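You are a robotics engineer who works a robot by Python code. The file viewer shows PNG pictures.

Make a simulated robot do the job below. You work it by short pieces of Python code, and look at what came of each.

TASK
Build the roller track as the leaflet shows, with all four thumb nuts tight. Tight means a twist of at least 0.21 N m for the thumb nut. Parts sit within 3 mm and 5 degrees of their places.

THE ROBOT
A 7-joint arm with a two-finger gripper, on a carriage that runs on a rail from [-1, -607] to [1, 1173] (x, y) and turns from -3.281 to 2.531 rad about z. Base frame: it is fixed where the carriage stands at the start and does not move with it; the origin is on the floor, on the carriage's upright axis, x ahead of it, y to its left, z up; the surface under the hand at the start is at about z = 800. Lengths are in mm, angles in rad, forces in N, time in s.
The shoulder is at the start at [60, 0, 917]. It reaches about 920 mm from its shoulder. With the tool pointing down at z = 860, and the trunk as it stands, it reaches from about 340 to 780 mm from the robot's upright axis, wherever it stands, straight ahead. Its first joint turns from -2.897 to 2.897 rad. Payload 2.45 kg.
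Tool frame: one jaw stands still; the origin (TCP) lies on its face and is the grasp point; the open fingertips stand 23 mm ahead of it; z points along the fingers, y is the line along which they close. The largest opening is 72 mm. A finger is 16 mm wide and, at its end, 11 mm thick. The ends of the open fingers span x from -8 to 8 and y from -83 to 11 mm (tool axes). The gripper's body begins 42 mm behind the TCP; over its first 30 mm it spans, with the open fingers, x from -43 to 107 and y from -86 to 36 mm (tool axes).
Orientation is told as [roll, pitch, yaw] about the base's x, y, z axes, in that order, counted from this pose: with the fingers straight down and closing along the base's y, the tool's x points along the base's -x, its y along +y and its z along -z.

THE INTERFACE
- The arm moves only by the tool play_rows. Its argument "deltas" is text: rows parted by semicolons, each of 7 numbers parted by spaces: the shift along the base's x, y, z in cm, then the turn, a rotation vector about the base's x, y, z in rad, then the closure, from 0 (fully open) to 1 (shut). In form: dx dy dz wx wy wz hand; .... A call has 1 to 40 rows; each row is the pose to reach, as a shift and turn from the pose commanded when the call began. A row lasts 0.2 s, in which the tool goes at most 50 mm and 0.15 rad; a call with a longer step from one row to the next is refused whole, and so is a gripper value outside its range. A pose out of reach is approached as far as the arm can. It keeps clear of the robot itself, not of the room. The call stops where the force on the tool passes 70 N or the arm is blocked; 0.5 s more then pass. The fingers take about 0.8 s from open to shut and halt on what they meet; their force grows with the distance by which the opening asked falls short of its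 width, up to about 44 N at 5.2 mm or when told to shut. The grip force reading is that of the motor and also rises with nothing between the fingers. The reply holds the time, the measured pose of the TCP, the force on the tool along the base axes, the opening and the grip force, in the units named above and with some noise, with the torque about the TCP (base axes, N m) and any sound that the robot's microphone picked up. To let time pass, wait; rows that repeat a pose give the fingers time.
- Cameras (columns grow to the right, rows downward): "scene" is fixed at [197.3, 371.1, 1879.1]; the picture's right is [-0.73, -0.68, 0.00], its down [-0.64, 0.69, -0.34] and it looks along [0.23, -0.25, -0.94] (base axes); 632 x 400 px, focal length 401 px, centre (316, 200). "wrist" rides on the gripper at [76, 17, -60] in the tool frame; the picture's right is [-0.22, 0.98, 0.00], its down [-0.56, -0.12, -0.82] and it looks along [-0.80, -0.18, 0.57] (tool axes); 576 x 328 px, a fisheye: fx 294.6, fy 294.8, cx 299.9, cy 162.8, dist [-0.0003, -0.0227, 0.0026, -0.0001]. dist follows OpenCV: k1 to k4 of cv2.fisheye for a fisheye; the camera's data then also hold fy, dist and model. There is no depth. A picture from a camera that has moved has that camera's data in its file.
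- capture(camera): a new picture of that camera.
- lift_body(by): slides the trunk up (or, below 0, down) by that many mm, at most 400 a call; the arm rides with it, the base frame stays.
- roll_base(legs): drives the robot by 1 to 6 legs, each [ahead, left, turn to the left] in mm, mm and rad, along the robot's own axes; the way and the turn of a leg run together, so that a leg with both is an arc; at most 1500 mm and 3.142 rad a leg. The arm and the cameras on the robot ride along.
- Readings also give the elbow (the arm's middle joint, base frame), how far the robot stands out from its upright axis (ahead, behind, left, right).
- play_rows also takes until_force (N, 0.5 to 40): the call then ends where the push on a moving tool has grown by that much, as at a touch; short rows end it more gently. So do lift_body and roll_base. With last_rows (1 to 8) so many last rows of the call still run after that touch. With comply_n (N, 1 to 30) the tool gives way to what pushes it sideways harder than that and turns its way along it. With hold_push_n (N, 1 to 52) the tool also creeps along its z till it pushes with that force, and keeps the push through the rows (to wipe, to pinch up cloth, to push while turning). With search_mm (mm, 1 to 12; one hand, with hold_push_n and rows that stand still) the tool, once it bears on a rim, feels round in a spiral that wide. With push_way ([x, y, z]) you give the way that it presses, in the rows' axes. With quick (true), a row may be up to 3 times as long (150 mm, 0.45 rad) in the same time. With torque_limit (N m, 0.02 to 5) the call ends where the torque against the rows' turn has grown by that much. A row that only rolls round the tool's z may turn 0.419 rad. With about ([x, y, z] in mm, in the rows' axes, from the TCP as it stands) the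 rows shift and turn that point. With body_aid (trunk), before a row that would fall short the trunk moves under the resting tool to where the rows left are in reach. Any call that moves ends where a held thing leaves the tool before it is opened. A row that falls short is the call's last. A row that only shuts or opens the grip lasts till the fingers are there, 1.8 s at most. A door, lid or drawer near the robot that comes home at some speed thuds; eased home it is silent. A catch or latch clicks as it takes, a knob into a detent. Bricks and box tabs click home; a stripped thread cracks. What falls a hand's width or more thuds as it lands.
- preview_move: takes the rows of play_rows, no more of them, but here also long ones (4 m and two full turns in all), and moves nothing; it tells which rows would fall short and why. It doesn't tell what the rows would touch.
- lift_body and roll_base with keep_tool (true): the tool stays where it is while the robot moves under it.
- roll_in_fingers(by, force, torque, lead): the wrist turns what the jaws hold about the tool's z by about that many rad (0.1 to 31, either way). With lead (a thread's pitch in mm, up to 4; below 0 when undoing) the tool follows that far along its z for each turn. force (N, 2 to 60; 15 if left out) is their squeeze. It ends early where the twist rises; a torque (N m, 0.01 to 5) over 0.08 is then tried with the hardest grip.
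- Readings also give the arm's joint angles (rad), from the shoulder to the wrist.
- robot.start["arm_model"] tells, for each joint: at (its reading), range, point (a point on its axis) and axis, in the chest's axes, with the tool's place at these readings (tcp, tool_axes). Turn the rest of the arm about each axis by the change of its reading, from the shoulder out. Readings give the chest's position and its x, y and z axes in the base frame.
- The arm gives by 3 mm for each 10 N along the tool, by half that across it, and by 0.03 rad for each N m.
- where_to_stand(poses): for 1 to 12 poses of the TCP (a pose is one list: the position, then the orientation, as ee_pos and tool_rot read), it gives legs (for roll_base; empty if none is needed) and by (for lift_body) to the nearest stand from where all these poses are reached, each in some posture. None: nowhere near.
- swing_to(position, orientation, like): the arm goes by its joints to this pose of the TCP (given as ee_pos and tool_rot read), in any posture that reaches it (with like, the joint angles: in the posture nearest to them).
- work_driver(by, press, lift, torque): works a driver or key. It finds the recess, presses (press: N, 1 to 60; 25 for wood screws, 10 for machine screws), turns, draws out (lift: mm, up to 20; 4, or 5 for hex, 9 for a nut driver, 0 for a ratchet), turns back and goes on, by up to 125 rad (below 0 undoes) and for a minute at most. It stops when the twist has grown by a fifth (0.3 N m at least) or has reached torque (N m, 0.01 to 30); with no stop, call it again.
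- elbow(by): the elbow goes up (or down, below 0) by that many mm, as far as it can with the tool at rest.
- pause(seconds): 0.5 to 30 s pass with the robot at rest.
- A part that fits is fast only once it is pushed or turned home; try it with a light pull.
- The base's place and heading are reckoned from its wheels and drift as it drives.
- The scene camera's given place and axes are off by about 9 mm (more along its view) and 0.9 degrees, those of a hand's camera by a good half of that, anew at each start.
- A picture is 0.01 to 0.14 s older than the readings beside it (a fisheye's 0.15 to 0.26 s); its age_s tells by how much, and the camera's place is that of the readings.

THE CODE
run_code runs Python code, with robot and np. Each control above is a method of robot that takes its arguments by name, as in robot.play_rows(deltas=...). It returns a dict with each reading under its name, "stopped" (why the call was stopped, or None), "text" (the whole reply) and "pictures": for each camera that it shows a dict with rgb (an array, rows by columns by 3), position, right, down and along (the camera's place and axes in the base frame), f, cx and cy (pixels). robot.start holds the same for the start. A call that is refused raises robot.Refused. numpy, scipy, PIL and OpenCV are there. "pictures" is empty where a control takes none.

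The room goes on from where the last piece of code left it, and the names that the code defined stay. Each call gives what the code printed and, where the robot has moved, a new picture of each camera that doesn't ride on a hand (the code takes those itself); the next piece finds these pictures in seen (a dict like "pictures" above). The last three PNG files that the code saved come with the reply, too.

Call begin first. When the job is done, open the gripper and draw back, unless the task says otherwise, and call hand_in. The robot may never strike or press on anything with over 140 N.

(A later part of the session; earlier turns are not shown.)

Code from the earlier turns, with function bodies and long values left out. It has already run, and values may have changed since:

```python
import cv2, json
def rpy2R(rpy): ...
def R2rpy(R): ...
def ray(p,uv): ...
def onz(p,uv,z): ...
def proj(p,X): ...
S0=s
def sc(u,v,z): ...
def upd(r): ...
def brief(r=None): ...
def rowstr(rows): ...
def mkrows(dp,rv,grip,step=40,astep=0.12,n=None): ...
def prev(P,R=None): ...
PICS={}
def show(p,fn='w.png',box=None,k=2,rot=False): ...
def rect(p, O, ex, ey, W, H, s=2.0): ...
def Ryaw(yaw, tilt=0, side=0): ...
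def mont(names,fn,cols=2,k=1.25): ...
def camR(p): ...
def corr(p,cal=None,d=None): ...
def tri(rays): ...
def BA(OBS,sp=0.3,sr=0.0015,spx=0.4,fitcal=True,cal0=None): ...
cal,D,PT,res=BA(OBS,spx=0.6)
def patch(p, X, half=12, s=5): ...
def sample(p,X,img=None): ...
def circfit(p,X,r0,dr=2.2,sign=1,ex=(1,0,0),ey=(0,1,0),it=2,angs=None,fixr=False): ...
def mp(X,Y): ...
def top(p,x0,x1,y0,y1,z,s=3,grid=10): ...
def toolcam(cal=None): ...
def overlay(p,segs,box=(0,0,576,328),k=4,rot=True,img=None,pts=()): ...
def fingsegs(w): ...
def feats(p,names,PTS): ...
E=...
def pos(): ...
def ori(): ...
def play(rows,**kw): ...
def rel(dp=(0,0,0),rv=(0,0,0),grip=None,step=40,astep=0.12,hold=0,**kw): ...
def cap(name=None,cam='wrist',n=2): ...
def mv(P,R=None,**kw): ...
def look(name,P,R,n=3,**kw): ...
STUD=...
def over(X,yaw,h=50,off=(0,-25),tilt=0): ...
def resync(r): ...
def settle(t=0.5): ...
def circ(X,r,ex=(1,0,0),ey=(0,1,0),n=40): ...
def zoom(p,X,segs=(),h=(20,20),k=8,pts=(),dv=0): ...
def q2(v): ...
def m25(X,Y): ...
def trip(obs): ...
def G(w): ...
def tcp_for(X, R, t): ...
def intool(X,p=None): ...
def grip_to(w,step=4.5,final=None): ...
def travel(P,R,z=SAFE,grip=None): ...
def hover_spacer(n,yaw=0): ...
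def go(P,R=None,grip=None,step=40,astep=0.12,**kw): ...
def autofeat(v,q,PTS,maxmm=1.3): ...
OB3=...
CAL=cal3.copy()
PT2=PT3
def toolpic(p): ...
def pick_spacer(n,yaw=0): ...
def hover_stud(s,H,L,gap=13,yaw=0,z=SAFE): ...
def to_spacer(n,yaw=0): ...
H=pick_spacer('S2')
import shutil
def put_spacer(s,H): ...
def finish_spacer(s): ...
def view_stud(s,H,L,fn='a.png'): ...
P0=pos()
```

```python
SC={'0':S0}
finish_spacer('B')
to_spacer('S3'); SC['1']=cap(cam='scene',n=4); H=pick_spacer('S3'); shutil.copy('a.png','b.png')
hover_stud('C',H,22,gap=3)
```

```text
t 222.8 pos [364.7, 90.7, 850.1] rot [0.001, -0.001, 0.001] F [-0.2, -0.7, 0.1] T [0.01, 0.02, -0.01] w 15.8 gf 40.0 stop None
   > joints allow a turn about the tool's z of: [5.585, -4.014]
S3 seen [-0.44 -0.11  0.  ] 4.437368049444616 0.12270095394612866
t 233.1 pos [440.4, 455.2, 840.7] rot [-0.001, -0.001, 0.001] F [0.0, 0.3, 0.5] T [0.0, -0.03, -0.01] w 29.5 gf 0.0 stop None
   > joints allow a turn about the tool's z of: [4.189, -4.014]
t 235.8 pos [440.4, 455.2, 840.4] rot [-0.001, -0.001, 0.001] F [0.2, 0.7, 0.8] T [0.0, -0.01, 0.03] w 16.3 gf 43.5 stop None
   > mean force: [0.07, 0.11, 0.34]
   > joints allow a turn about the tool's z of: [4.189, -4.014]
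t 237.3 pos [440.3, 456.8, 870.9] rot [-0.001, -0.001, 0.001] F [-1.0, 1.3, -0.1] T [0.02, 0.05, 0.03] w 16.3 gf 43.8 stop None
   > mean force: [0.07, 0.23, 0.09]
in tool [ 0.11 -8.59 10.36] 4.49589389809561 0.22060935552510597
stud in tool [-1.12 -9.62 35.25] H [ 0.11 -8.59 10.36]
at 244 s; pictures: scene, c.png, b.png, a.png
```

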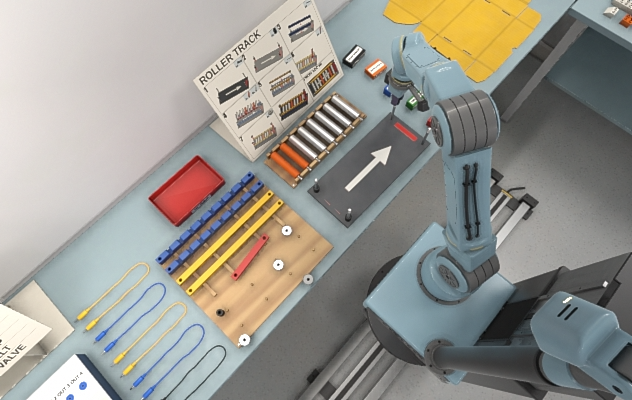

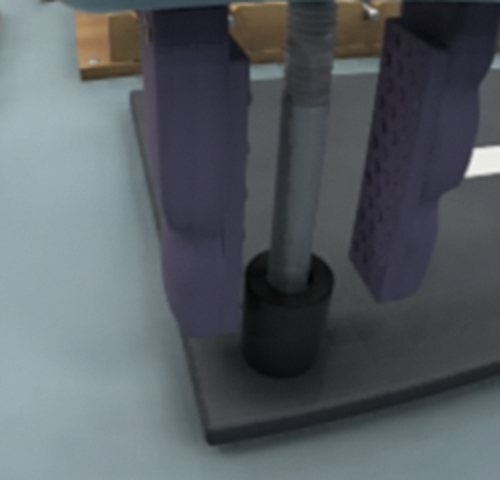

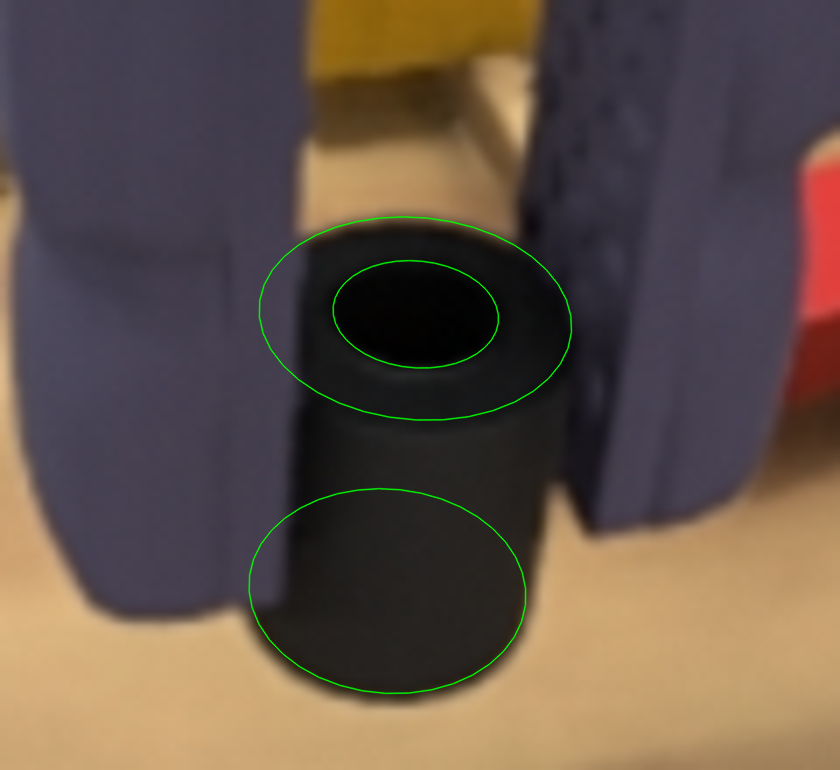

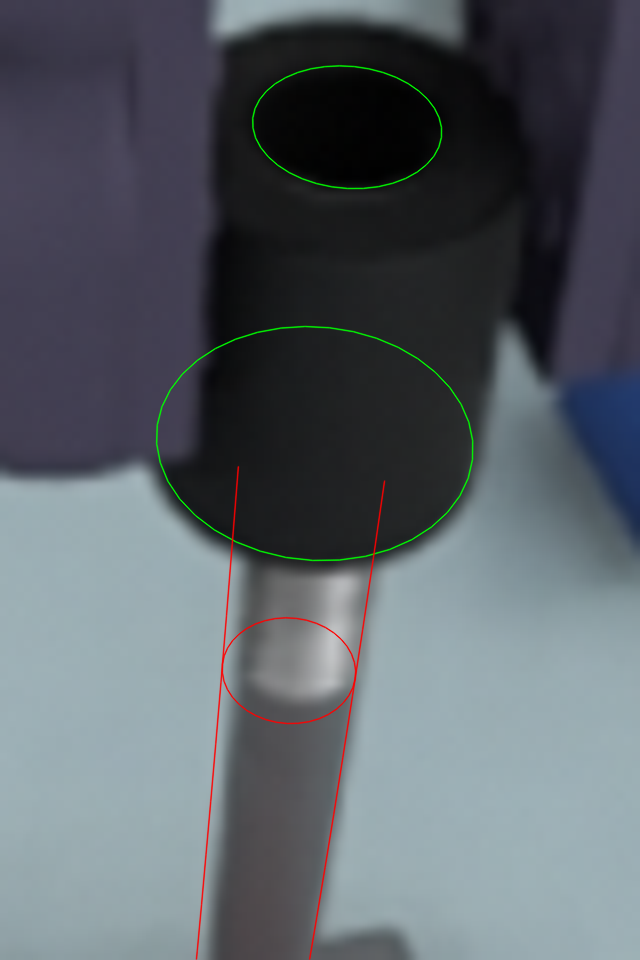

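```python
def align(X,H,tol=0.35,n=3):
    for i in range(n):
        e=intool(X)-H; e[2]=0
        if np.linalg.norm(e)<tol: break
        rel(E['R']@e); settle()
    print('aligned',intool(X),H)
def lower_spacer(s,H):
    X=STUD[s]
    for k in range(3):
        d=intool(X)[2]+39
        if d<1: break
        r=rel((0,0,-d),step=4,until_force=5); brief(); settle()
        if not r['stopped']: break
        print('caught at tip z_tool',intool(X))
        r=play([[0]*6+[1]]*3,hold_push_n=4,search_mm=2); brief(); settle(); print(intool(X))
align(STUD['C'],H); view_stud('C',H,22)
lower_spacer('C',H); view_stud('C',H,22,'b.png')
```

```text
aligned [ 0.25 -8.29 34.94] [ 0.11 -8.59 10.36]
stud in tool [ 0.25 -8.29 34.94] H [ 0.11 -8.59 10.36]
t 247.8 pos [479.8, -241.5, 912.6] rot [0.0, -0.001, -0.005] F [0.6, -0.1, 1.2] T [0.01, -0.03, 0.01] w 16.3 gf 44.0 stop stopped in row 8: the force on the tool changed by as much as was asked; the commanded pose now lies on the row's line, as far along as the tool got
   > joints allow a turn about the tool's z of: [5.934, -2.793]
   > stopped in row 8: the force on the tool changed by as much as was asked; the commanded pose now lies on the row's line, as far along as the tool got
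caught at tip z_tool [ 0.09 -8.69 13.54]
t 257.8 pos [479.8, -242.9, 861.6] rot [0.013, 0.007, -0.003] F [2.4, 0.6, 0.3] T [0.03, -0.04, 0.01] w 16.3 gf 43.3 stop None
   > mean force: [0.38, -0.02, 0.57]
   > joints allow a turn about the tool's z of: [5.934, -2.793]
   > the tool went since the first touch: [0.2, -1.0, -50.8]
[  0.6   -6.86 -37.03]
t 258.9 pos [479.7, -243.3, 859.4] rot [0.013, 0.009, -0.005] F [0.9, 1.0, -0.2] T [0.02, -0.01, -0.01] w 16.3 gf 43.6 stop None
   > joints allow a turn about the tool's z of: [5.934, -2.793]
stud in tool [  0.75  -6.79 -38.83] H [ 0.11 -8.59 10.36]
at 259 s; pictures: scene, a.png, b.png
```

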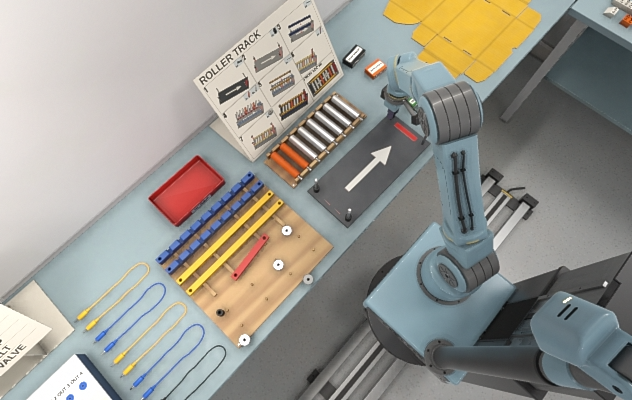

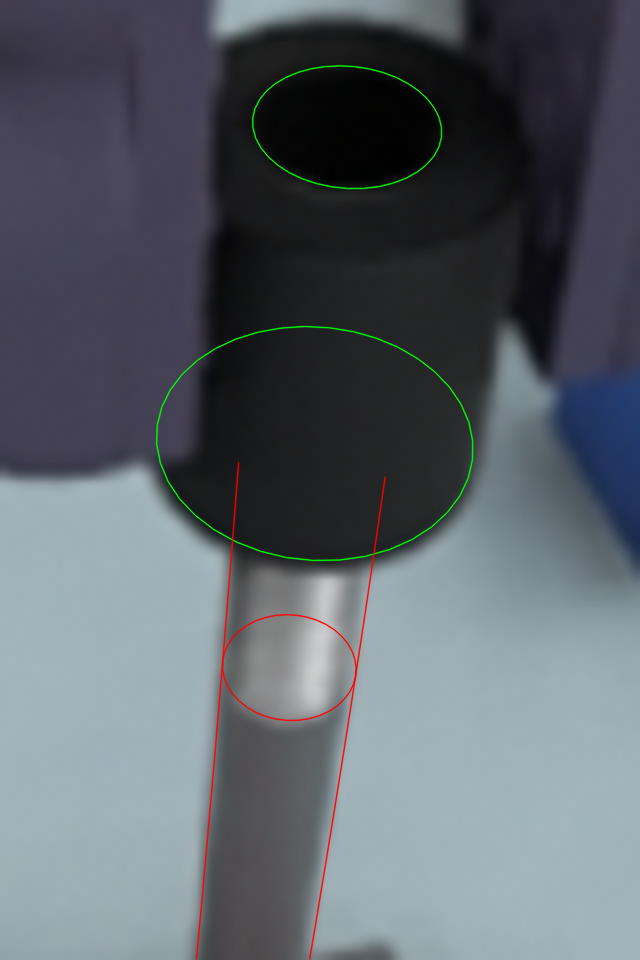

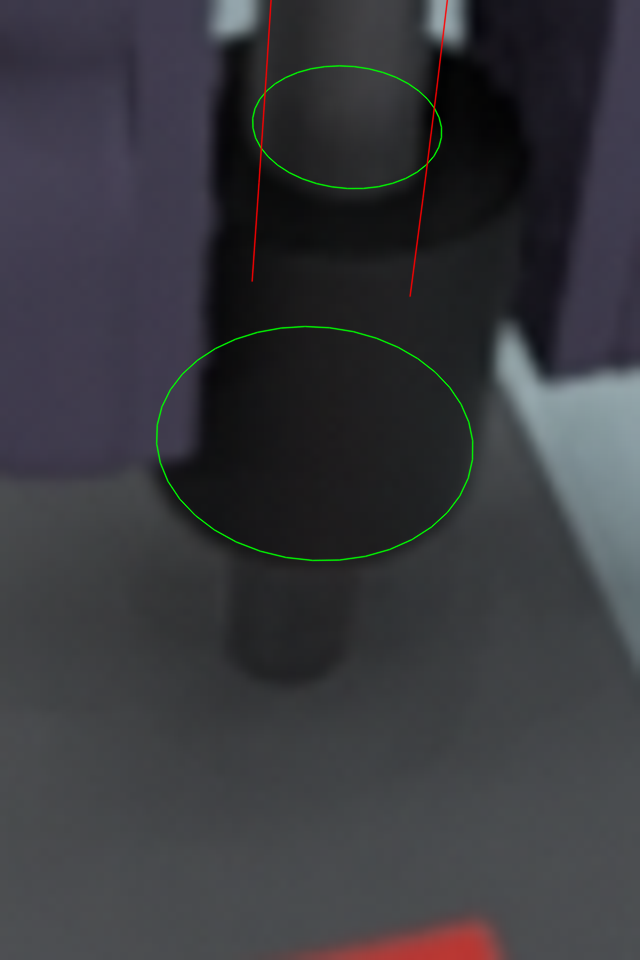

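```python
def release_spacer(s):
    grip_to(28,6)
    rel(ori()@np.array([0,3,0])); settle(); p=cap('rel'+s); show(p,'c.png',rot=True,box=(150,20,400,260),k=2)
    rel((0,0,80),step=20)
release_spacer('C')
to_spacer('S4',-1.57); SC['2']=cap(cam='scene',n=4); H=pick_spacer('S4',-1.57); shutil.copy('a.png','b.png')
hover_stud('D',H,22,gap=3,yaw=-1.57); align(STUD['D'],H); view_stud('D',H,22)
```

```text
S4 seen [-0.77 -0.01  0.  ] 4.466460341095802 0.13396002627716538
t 272.2 pos [448.2, 499.9, 841.1] rot [-0.002, 0.001, -1.571] F [0.3, 0.2, 0.4] T [-0.01, -0.01, -0.01] w 30.1 gf 0.0 stop None
   > joints allow a turn about the tool's z of: [2.443, -5.411]
t 275.3 pos [448.2, 499.9, 841.1] rot [-0.002, 0.001, -1.569] F [0.3, 0.4, -0.8] T [-0.01, -0.02, 0.02] w 16.7 gf 43.8 stop None
   > mean force: [0.13, 0.03, 0.0]
   > joints allow a turn about the tool's z of: [2.443, -5.411]
t 276.9 pos [448.2, 499.0, 870.1] rot [-0.002, 0.001, -1.569] F [0.3, -0.3, 0.1] T [0.0, 0.01, 0.0] w 16.7 gf 43.8 stop None
   > mean force: [-0.23, 0.1, -0.4]
in tool [-2.04 -9.02 10.88] 4.484449729832879 0.12956229937995928
stud in tool [-1.58 -9.17 36.08] H [-2.04 -9.02 10.88]
aligned [-2.28 -9.01 36.29] [-2.04 -9.02 10.88]
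stud in tool [-2.28 -9.01 36.29] H [-2.04 -9.02 10.88]
at 285 s; pictures: scene, c.png, b.png, a.png
```

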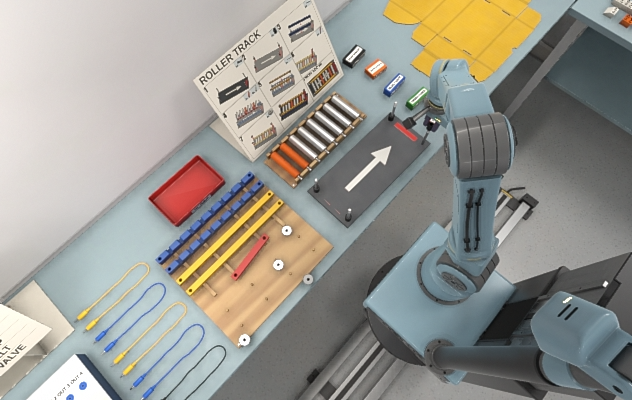

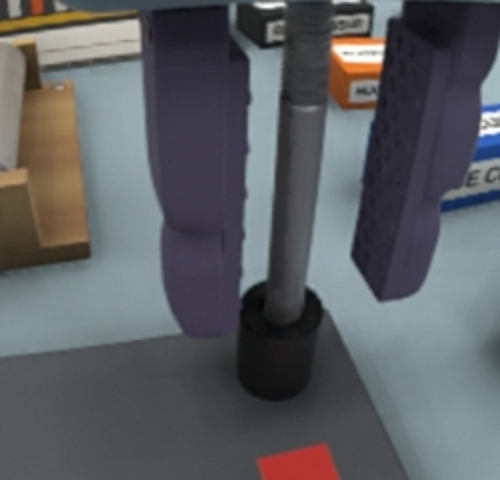

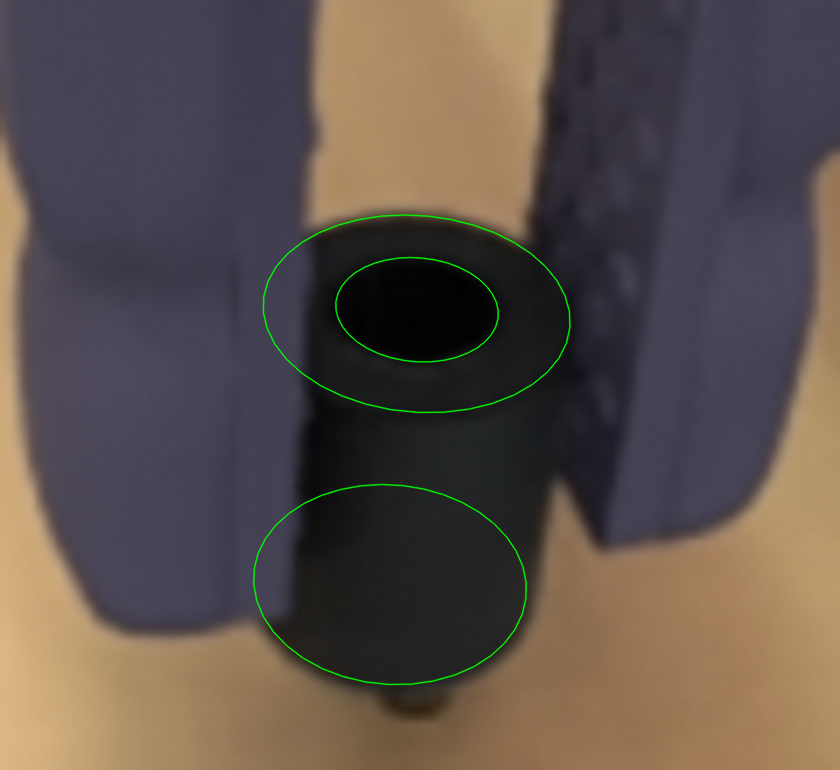

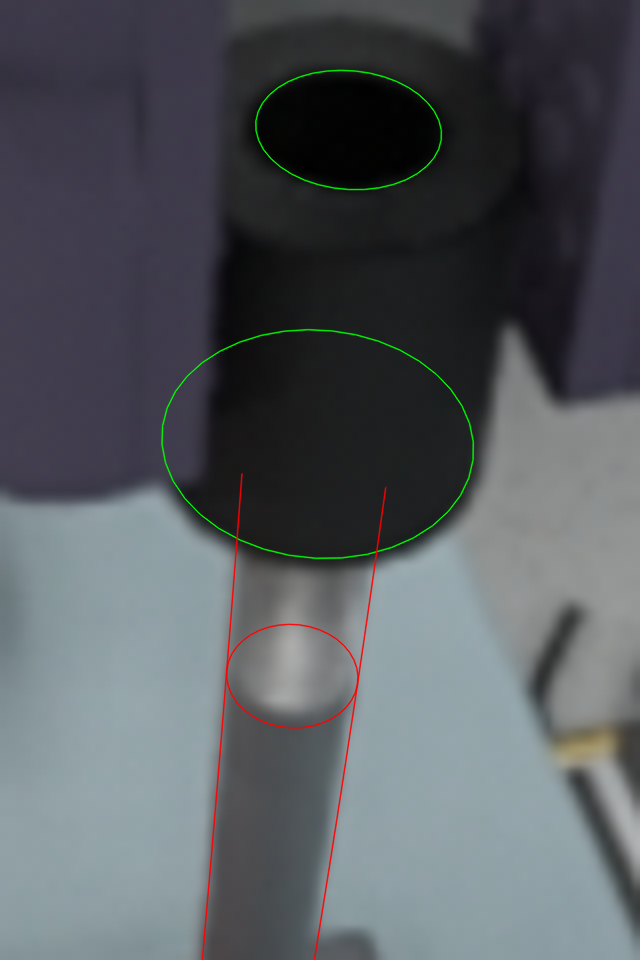

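```python
lower_spacer('D',H)
assert intool(STUD['D'])[2]<-35
release_spacer('D')
travel([560,330,960],Ryaw(-1.57),grip=G(36)); settle(); SC['3']=cap(cam='scene',n=4)
def scshift(a,b,box):
    A=SC[a]['rgb'].astype(np.float32).mean(2); B=SC[b]['rgb'].astype(np.float32).mean(2)
    x0,y0,x1,y1=box; W=np.eye(2,3,dtype=np.float32); W[:,2]=[x0,y0]
    c,W=cv2.findTransformECC(A[y0:y1,x0:x1],B,W,cv2.MOTION_TRANSLATION,(3,100,1e-6),None,1)
    return W[:,2]-[x0,y0],round(c,3)
print(scshift('0','3',(362,143,394,170)),scshift('0','3',(392,120,420,143)),scshift('0','3',(380,70,410,100)))
show(np.hstack([SC[k]['rgb'][90:240,290:450] for k in '03']),'a.png',k=4)
```

```text
t 285.6 pos [365.3, -243.3, 929.8] rot [-0.002, 0.001, -1.569] F [0.4, -0.5, 0.2] T [0.02, 0.03, 0.02] w 16.7 gf 43.5 stop stopped in row 3: the force on the tool changed by as much as was asked; the commanded pose now lies on the row's line, as far along as the tool got
   > joints allow a turn about the tool's z of: [4.712, -3.665]
   > stopped in row 3: the force on the tool changed by as much as was asked; the commanded pose now lies on the row's line, as far along as the tool got
caught at tip z_tool [-3.   -9.34 31.88]
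t 292.6 pos [364.1, -245.8, 912.2] rot [-0.002, -0.001, -1.569] F [-0.1, 0.4, 0.8] T [0.01, 0.02, -0.04] w 16.7 gf 43.3 stop stopped in row 3: it sank and bears again, or is held from two sides; the commanded pose is now the measured one
   > mean force: [-0.01, -0.44, 2.11]
   > joints allow a turn about the tool's z of: [4.712, -3.665]
   > the tool went since the first touch: [-0.7, -1.3, -18.0]
   > stopped in row 3: it sank and bears again, or is held from two sides; the commanded pose is now the measured one
[-1.41 -8.4  14.09]
t 294.0 pos [364.0, -245.8, 912.2] rot [-0.002, -0.001, -1.569] F [0.1, 0.0, 0.2] T [0.05, -0.02, 0.02] w 16.7 gf 43.2 stop stopped in row 2: the force on the tool changed by as much as was asked; the commanded pose now lies on the row's line, as far along as the tool got
   > joints allow a turn about the tool's z of: [4.712, -3.665]
   > stopped in row 2: the force on the tool changed by as much as was asked; the commanded pose now lies on the row's line, as far along as the tool got
caught at tip z_tool [-1.41 -8.35 14.09]
t 303.2 pos [364.5, -247.7, 865.1] rot [-0.002, -0.001, -1.569] F [-0.1, 0.4, -0.2] T [-0.02, -0.02, -0.02] w 16.7 gf 43.9 stop None
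   > mean force: [-0.18, -0.06, 0.23]
   > joints allow a turn about the tool's z of: [4.712, -4.538]
   > the tool went since the first touch: [0.4, -1.1, -47.5]
[  0.38  -8.66 -33.2 ]
t 304.6 pos [365.4, -247.1, 859.3] rot [-0.002, -0.001, -1.569] F [-0.4, 0.2, 0.6] T [-0.05, 0.03, 0.0] w 16.7 gf 43.8 stop None
   > joints allow a turn about the tool's z of: [4.712, -4.538]
(array([ 0.02, -0.02]), 1.0) (array([0.09, 0.11]), 0.994) (array([-0.  ,  0.01]), 1.0)
at 314 s; pictures: scene, c.png, a.png
```

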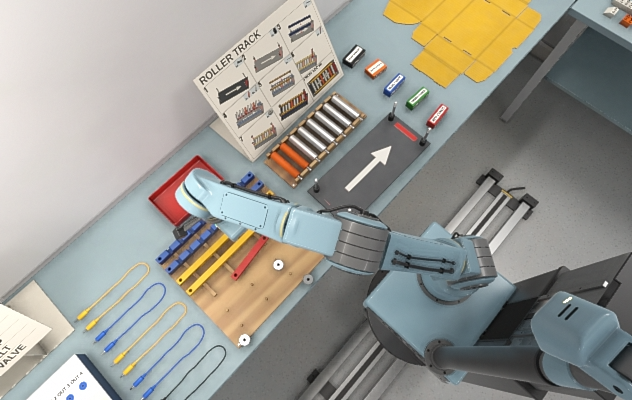

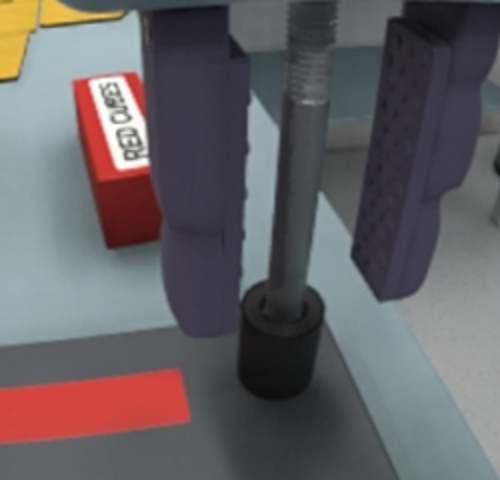

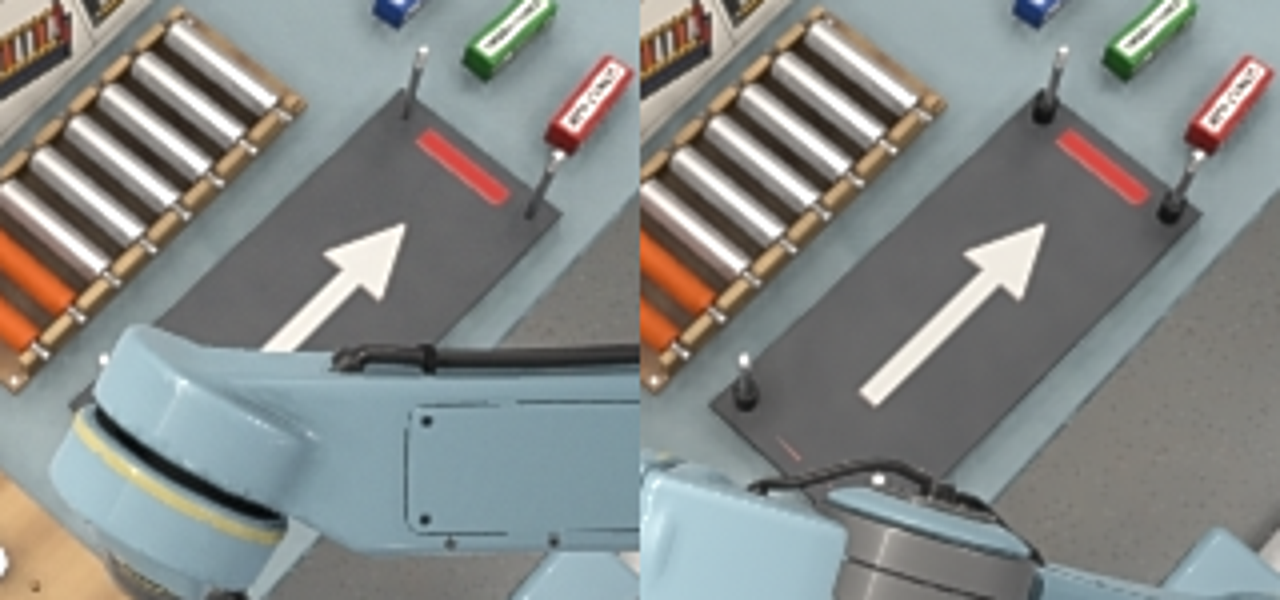

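```python
vs={'e0':([575,470,905],Ryaw(-1.57,0.3)),'e1':([600,440,900],Ryaw(-0.8,0.25)),'e2':([560,440,900],Ryaw(0,0.2)),'e3':([590,470,900],Ryaw(0.9,0.2)),
    'e4':([585,330,900],Ryaw(0,0.45)),'e5':([560,130,930],Ryaw(0,0.3)),'e6':([590,200,900],Ryaw(-1.57,0.2)),'e7':([585,345,900],Ryaw(-1.57,0.3))}
for k,(P,R) in vs.items():
    if k=='e5': mv([560,230,940],R)
    if k=='e6': mv([570,210,940],R)
    look(k,P,R)
mont(list(vs)[:4],'a.png'); mont(list(vs)[4:],'b.png')
```

```text
t 321.5 pos [570.2, 453.5, 899.4] rot [0.0, 0.201, 0.394] F [0.5, 0.2, 0.0] T [0.04, -0.03, -0.02] w 36.3 gf 0.1 stop None
   > out of reach, approached as far as the arm can: row 4 (row 4: the arm is stretched; short by 5.0 mm and 0.052 rad)
   > joints allow a turn about the tool's z of: [3.665, -2.443]
Traceback (most recent call last):
  File "code39", line 7, in <module>
    look(k,P,R)
    ~~~~^^^^^^^
  File "code15", line 60, in look
    mv(P,R,**kw); settle(); return cap(name,n=n)
    ~~^^^^^^^^^^
  File "code15", line 57, in mv
    if r['stopped'] or 'out of reach' in r['text']: brief(r); raise RuntimeError('move stopped')
                                                              ^^^^^^^^^^^^^^^^^^^^^^^^^^^^^^^^^^
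RuntimeError: move stopped
at 321 s; pictures: scene
```

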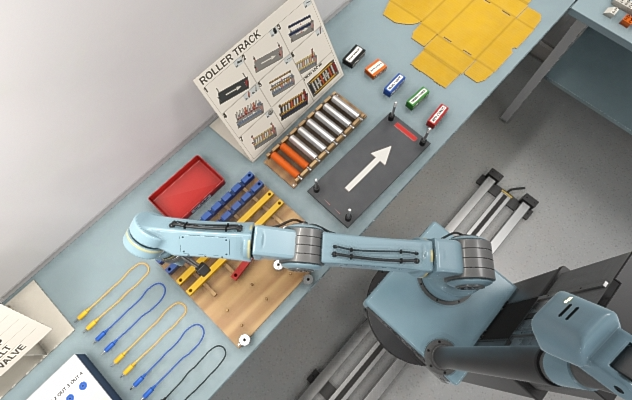

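```python
settle(); cap('e3',n=3)
vs['e4']=([570,330,900],Ryaw(0,0.3))
for k in ['e4','e5','e6','e7']:
    P,R=vs[k]
    if k=='e5': mv([560,230,940],R)
    if k=='e6': mv([570,210,940],R)
    look(k,P,R)
mont(list(vs)[:4],'a.png'); mont(list(vs)[4:],'b.png')
PTb={k:PT2.get(k,PT[k]).copy() for k in PT if k[0] in 'BYR'}
for k in PTb:
    if k[0]=='B': PTb[k][2]=839.3
PTb['B1b'][:2]=[653,511];PTb['B2b'][:2]=[614.5,511]
OB4=[o for o in OB3]
for v in vs:
    o=autofeat(v,corr(PICS[v]),PTb); print(v,[x[1] for x in o]); OB4+=o
from collections import Counter
cn=Counter(o[1] for o in OB4); OB4=[o for o in OB4 if cn[o[1]]>1]
cal4,D4,PT4,res=BA(OB4,sp=0.5,sr=0.0013,spx=0.15,cal0=CAL)
for k in vs:
    if k in D4: print(k,D4[k][:3],D4[k][3:]*1000,len(res[k]),np.abs(res[k]).max().round(2))
for k in PT4: print(k,PT4[k],cn[k])
```

```text
e0 ['Y2b']
e1 ['B1b', 'Rb']
e2 ['B1b', 'B2b', 'Ra', 'Y1b']
e3 ['B1b', 'B2b', 'Y1b', 'Y2b']
e4 ['Y1a', 'Y1b', 'Y2a']
e5 ['B1a', 'B2a', 'Y1a']
e6 ['B1a', 'B2a', 'Y2a']
e7 ['Rb']
rms px 0.05696753510416222
cal [ 5.92 -1.41 -4.44] [-4.48  2.65  7.69] sd [0.17 0.39 0.4 ] [0.69 0.77 0.77]
e0 [-0.1   0.29  0.01] [ 0.3   0.11 -0.13] 1 0.01
e1 [ 0.3 -0.  -0.2] [ 0.01 -0.32  0.85] 2 0.03
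e2 [ 0.08 -0.23 -0.51] [ 0.11  0.1  -0.4 ] 4 0.03
e3 [ 0.6  -0.32  0.16] [-0.24 -0.72 -0.39] 4 0.03
e4 [ 0.16 -0.16  0.3 ] [-0.3  -0.14 -0.12] 3 0.05
e5 [ 0.17 -0.02  0.16] [-0.02 -0.32  0.06] 3 0.04
e6 [ 0.29 -0.19  0.17] [-0.26 -0.28  0.1 ] 3 0.01
e7 [-0.12 -0.07  0.1 ] [-0.08  0.22  0.07] 1 0.01
B1a [652.9  181.04 839.44] 2
B1b [653.92 511.02 839.58] 3
B2a [612.99 181.21 839.32] 6
B2b [613.87 511.07 839.82] 4
N1 [463.82 224.01 822.29] 15
N2 [414.24 307.46 822.3 ] 14
N4 [343.31 500.74 822.56] 6
Ra [493.86 281.3  825.04] 13
Rb [477.65 404.34 825.11] 11
S1 [393.49 242.15 829.41] 18
S2 [361.01 335.27 829.46] 12
S3 [439.79 444.87 829.44] 7
S4 [437.34 497.52 829.49] 6
Y1a [572.99 181.39 829.19] 5
Y1b [573.94 511.26 829.72] 5
Y2a [533.   181.5  829.12] 8
Y2b [534.16 511.65 829.18] 5
at 333 s; pictures: scene, a.png, b.png
```

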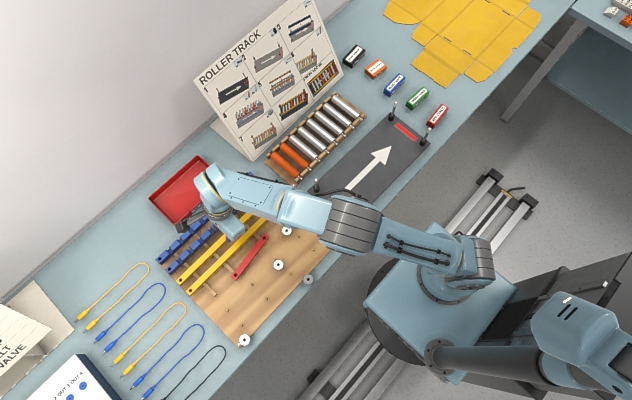

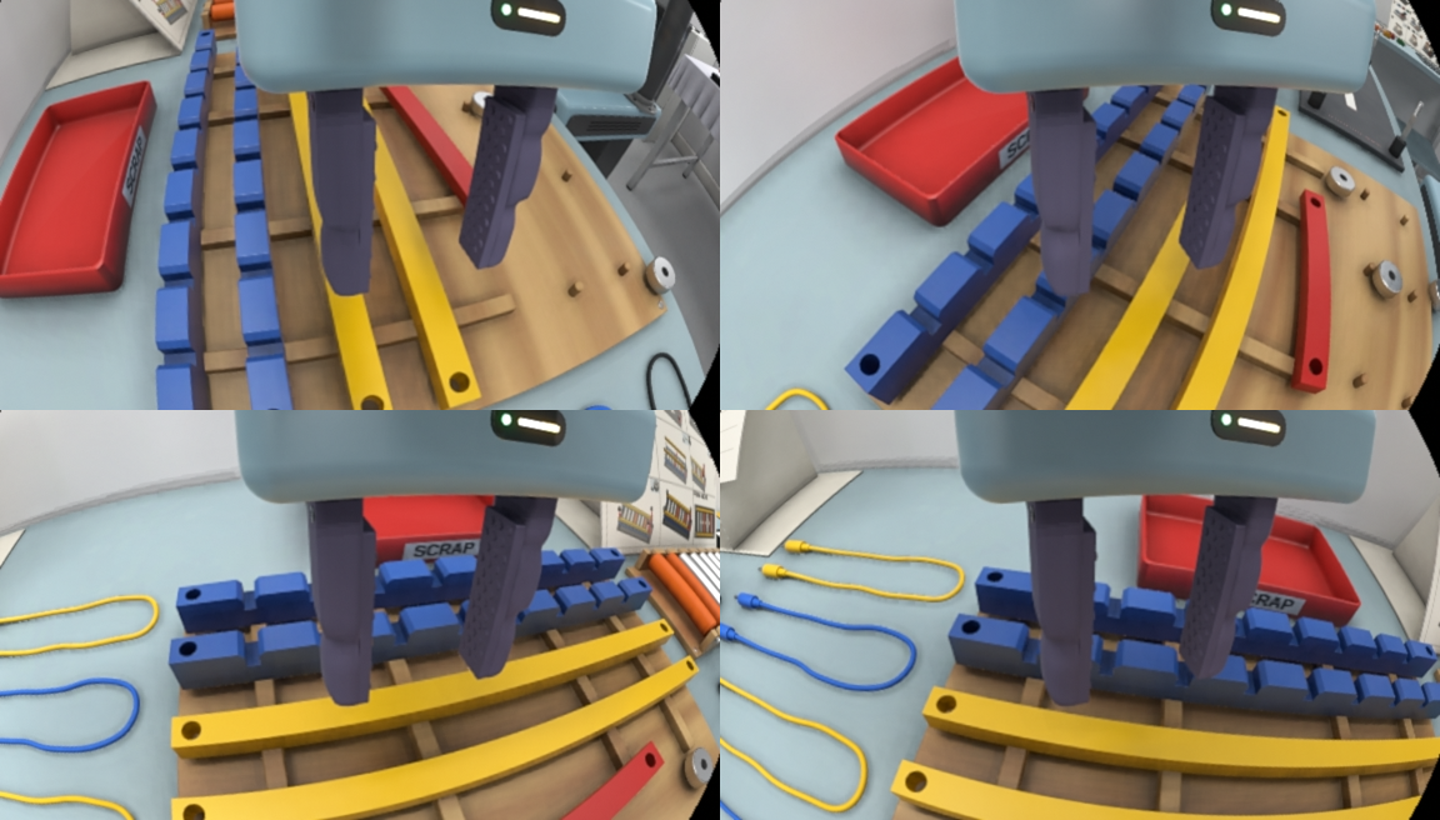

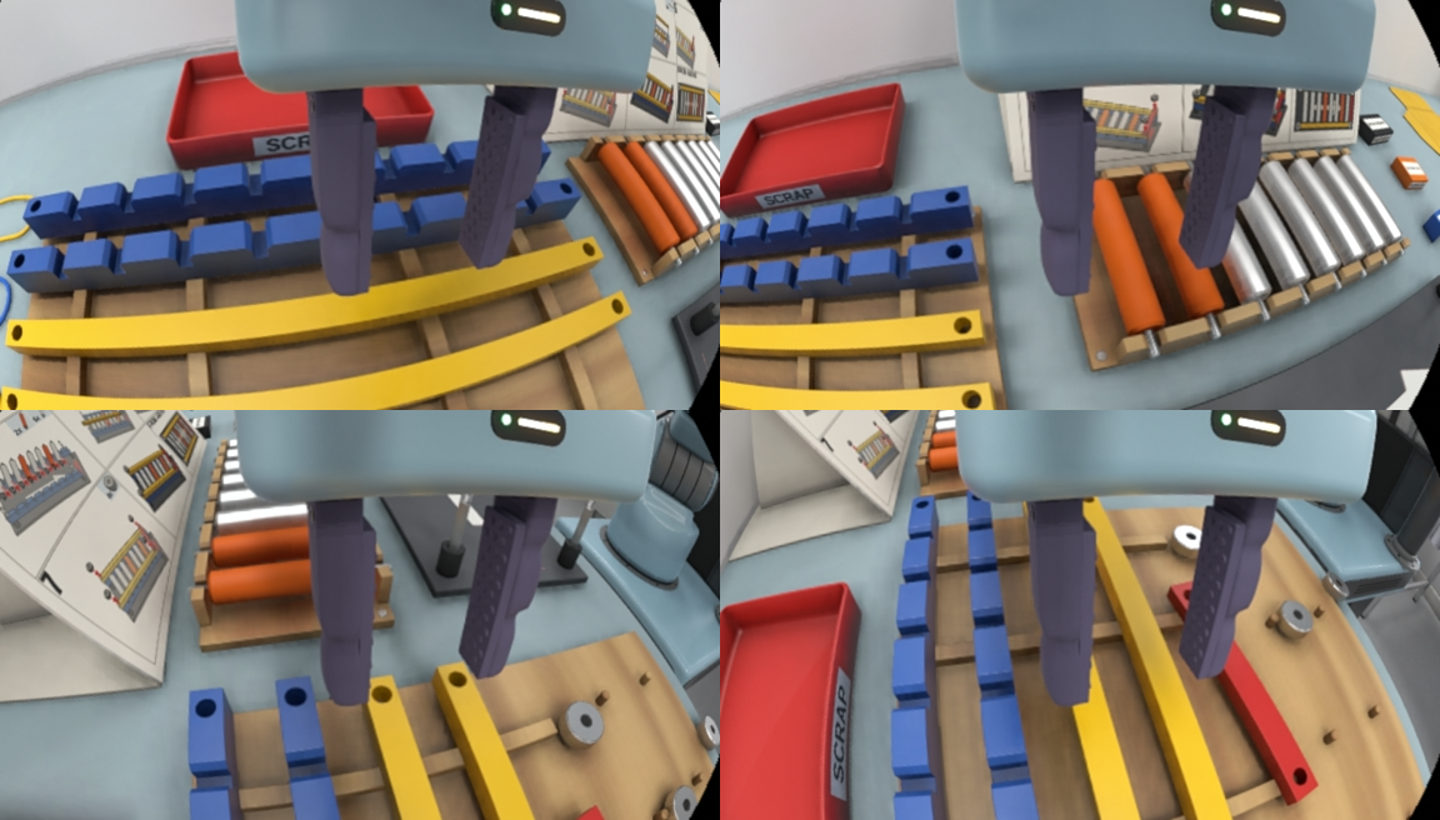

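```python
PT2.update(PT4); D2=D4; CAL=cal4.copy()
def side(p,x,y0,y1,z0,z1,s=4,grid=10):
    im=rect(p,[x,y1,z1],[0,-1,0],[0,0,-1],y1-y0,z1-z0,s).copy()
    for z in range(int(np.ceil(z0/5)*5),int(z1)+1,5):
        j=int(round((z1-z)*s)); cv2.line(im,(0,j),(8,j),(255,0,0),1)
        if z%10==0: cv2.putText(im,str(z),(10,j+4),0,0.4,(255,0,0),1)
    for y in range(int(np.ceil(y0/grid)*grid),int(y1)+1,grid):
        i=int(round((y1-y)*s)); cv2.line(im,(i,0),(i,8),(255,0,0),1)
        if y%(2*grid)==0: cv2.putText(im,str(y),(i-12,20),0,0.4,(255,0,0),1)
    return im
ims=[side(q2('e4'),605.4,165,530,800,860),side(q2('e2'),605.4,165,530,800,860),side(q2('e5'),605.4,165,530,800,860),top(q2('e7'),595,670,165,530,839.4,4),top(q2('e6'),515,670,165,530,839.4,4)]
show(np.vstack(ims),'a.png',k=1)
show(np.vstack([side(q2('e2'),605.4,420,530,805,850,12),side(q2('e2'),566,420,530,805,840,12)]),'b.png',k=1)
```

```text
at 333 s; pictures: a.png, b.png
```

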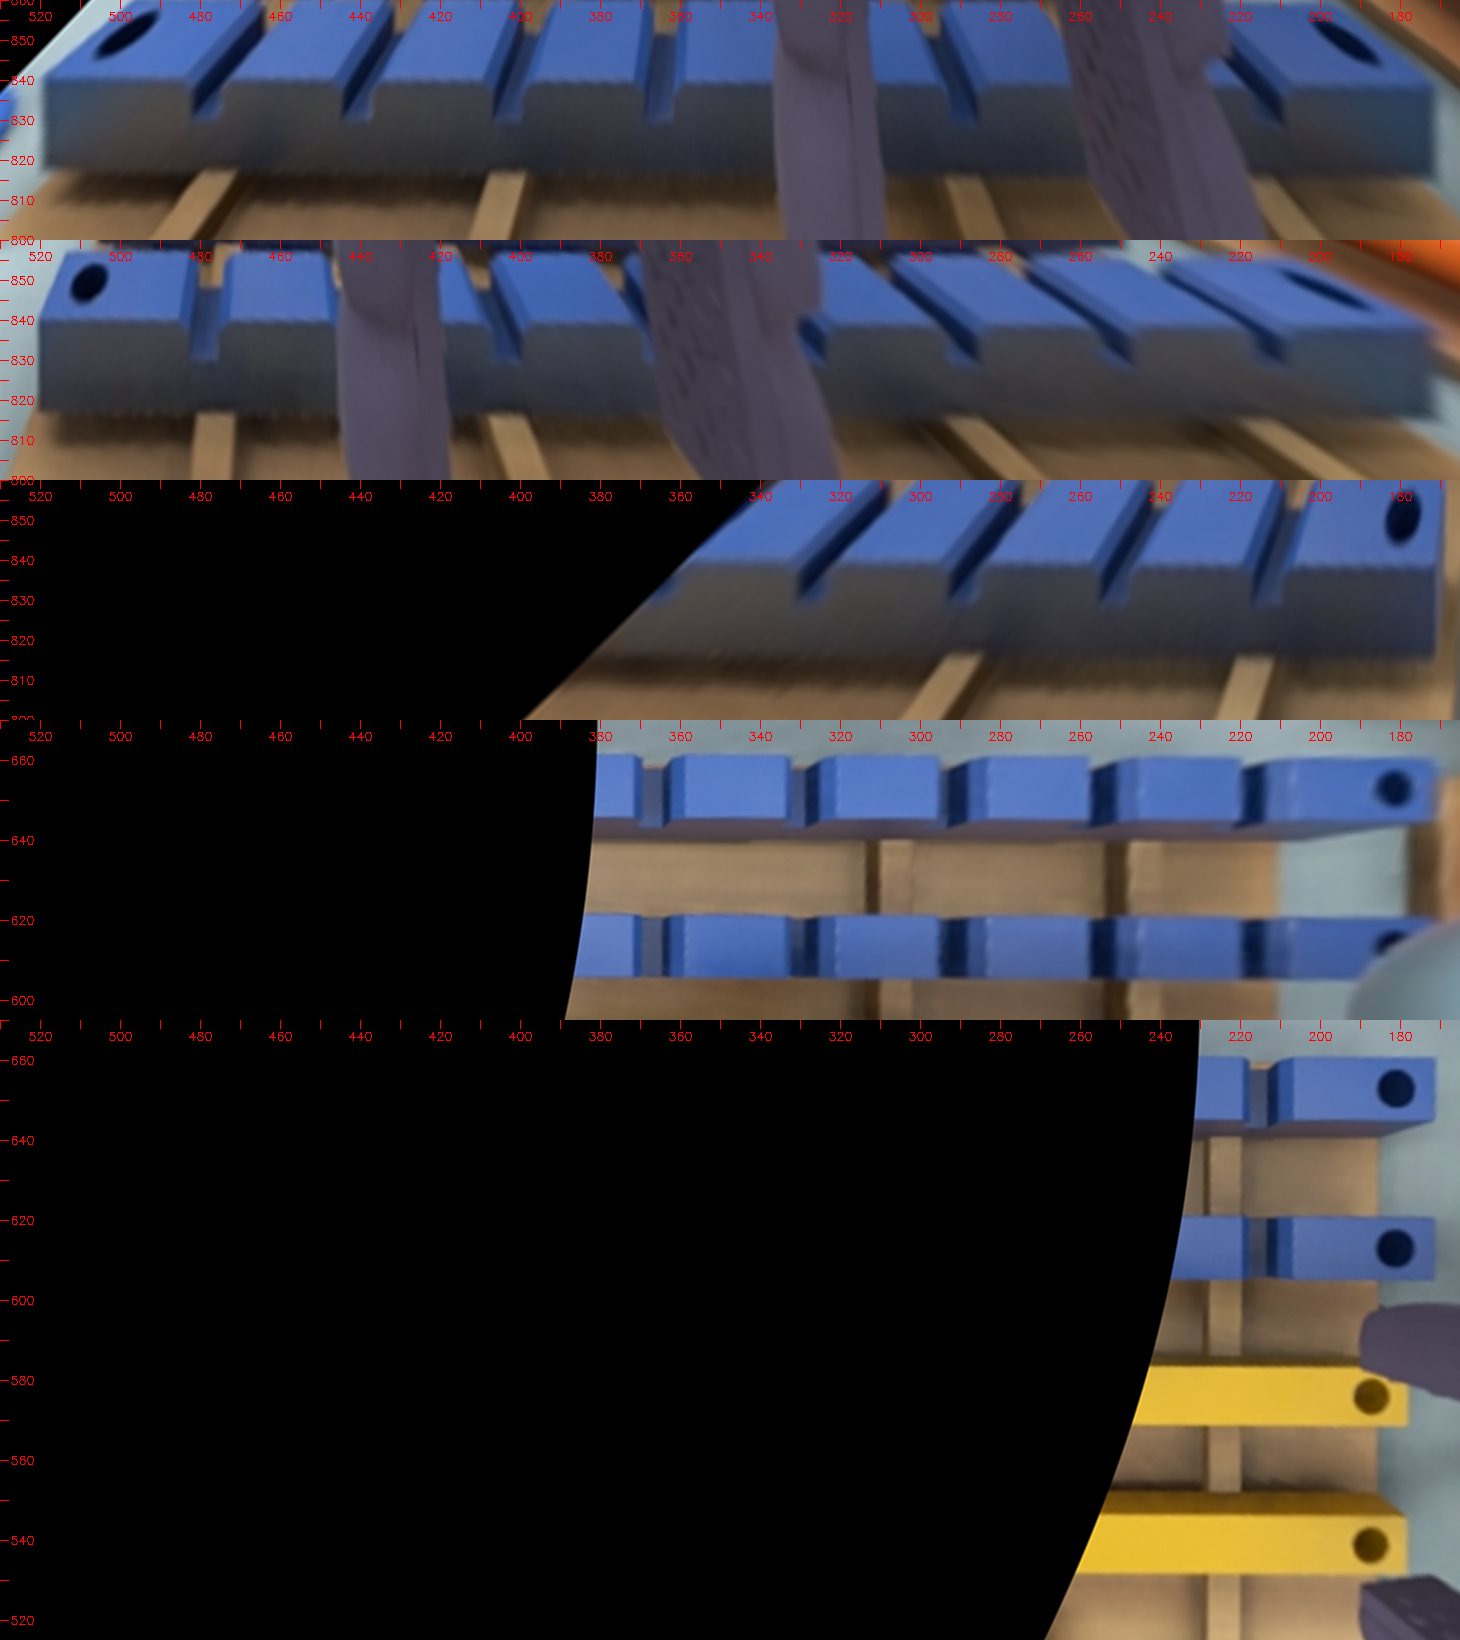

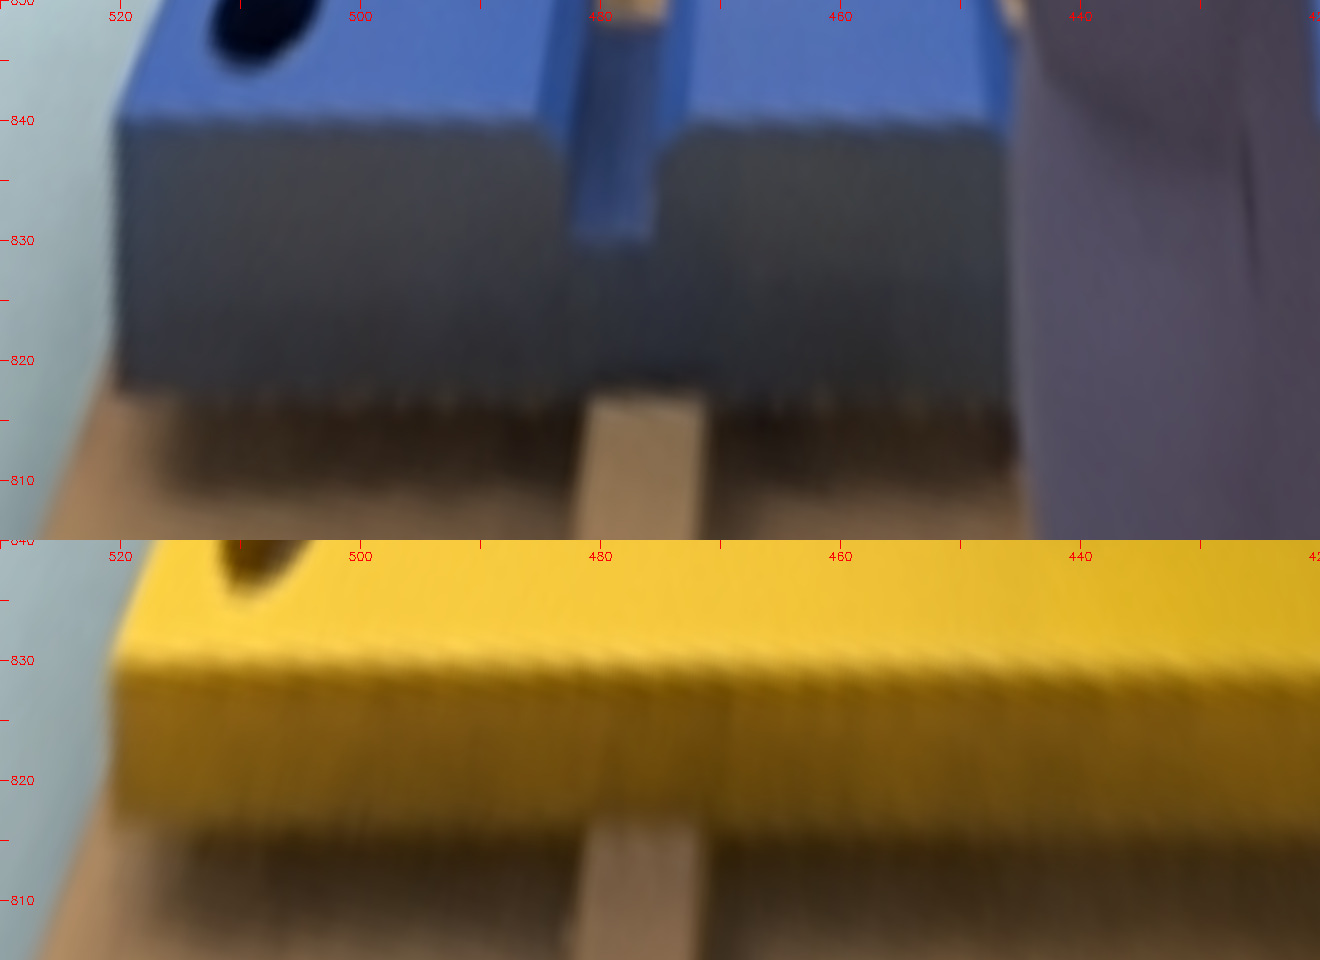

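```python
def bar_pose(a,b):
    A_,B_=PT2[a],PT2[b]; c=(A_+B_)/2; d=B_-A_
    return c,-np.pi/2+np.arctan2(-d[0],d[1])
def box_segs(c,ex,ey,L,W,Hh,slots=False):
    # c: centre of the top face, in tool coords (z down)
    c=np.array(c,float); ex=np.array(ex,float); ey=np.array(ey,float); ez=np.cross(ex,ey)
    sg=[[c+ex*t+s*ey*W/2 for t in np.linspace(-L/2-10,60,30)] for s in (-1,1)]
    sg.append([c-ex*(L/2+10)-ey*W/2,c-ex*(L/2+10)+ey*W/2])
    sg.append(circ(c-ex*L/2,4.5,ex,ey))
    if slots:
        for t in (19,-19,-57,-95,-133):
            for s in (-6.5,6.5): sg.append([c+ex*(t+s)-ey*W/2,c+ex*(t+s)+ey*W/2])
    return sg
def pick_bar(a,b,ztop,Hh,L=330,slots=False,depth=None):
    c,yaw=bar_pose(a,b); c[2]=ztop; R=Ryaw(yaw); zt=23-(depth or Hh)
    travel(tcp_for(c,R,(0,-9.5,40)),R,z=930,grip=G(22.5)); settle()
    mv(tcp_for(c,R,(0,-9.5,28)),R); settle(); align(c,np.array([0,-9.5,0]),0.4,2)
    r=go(tcp_for(c,R,(0,-9.5,zt)),R,step=6,until_force=4); brief()
    assert not r['stopped']
    settle(); print(intool(c))
    p=cap('pre'+a,n=3); q=toolpic(p)
    ex=E['R'].T@(PT2[b]-PT2[a])*[1,1,0]; ex/=np.linalg.norm(ex)
    show(overlay(q,box_segs(intool(c),ex,np.cross([0,0,1],ex),L,16,Hh,slots),(200,40,330,260),5),'a.png',k=1)
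    return c
cB=pick_bar('B2a','B2b',839.5,24,slots=True)
```

```text
aligned [ 0.27 -9.77 28.  ] [ 0.  -9.5  0. ]
t 338.4 pos [622.3, 348.8, 840.4] rot [0.002, -0.002, -1.575] F [-0.3, 0.3, -0.2] T [-0.02, 0.0, 0.03] w 22.3 gf 0.1 stop None
   > joints allow a turn about the tool's z of: [2.618, -5.061]
[-0.48 -9.3  -0.75]
at 339 s; pictures: scene, a.png
```

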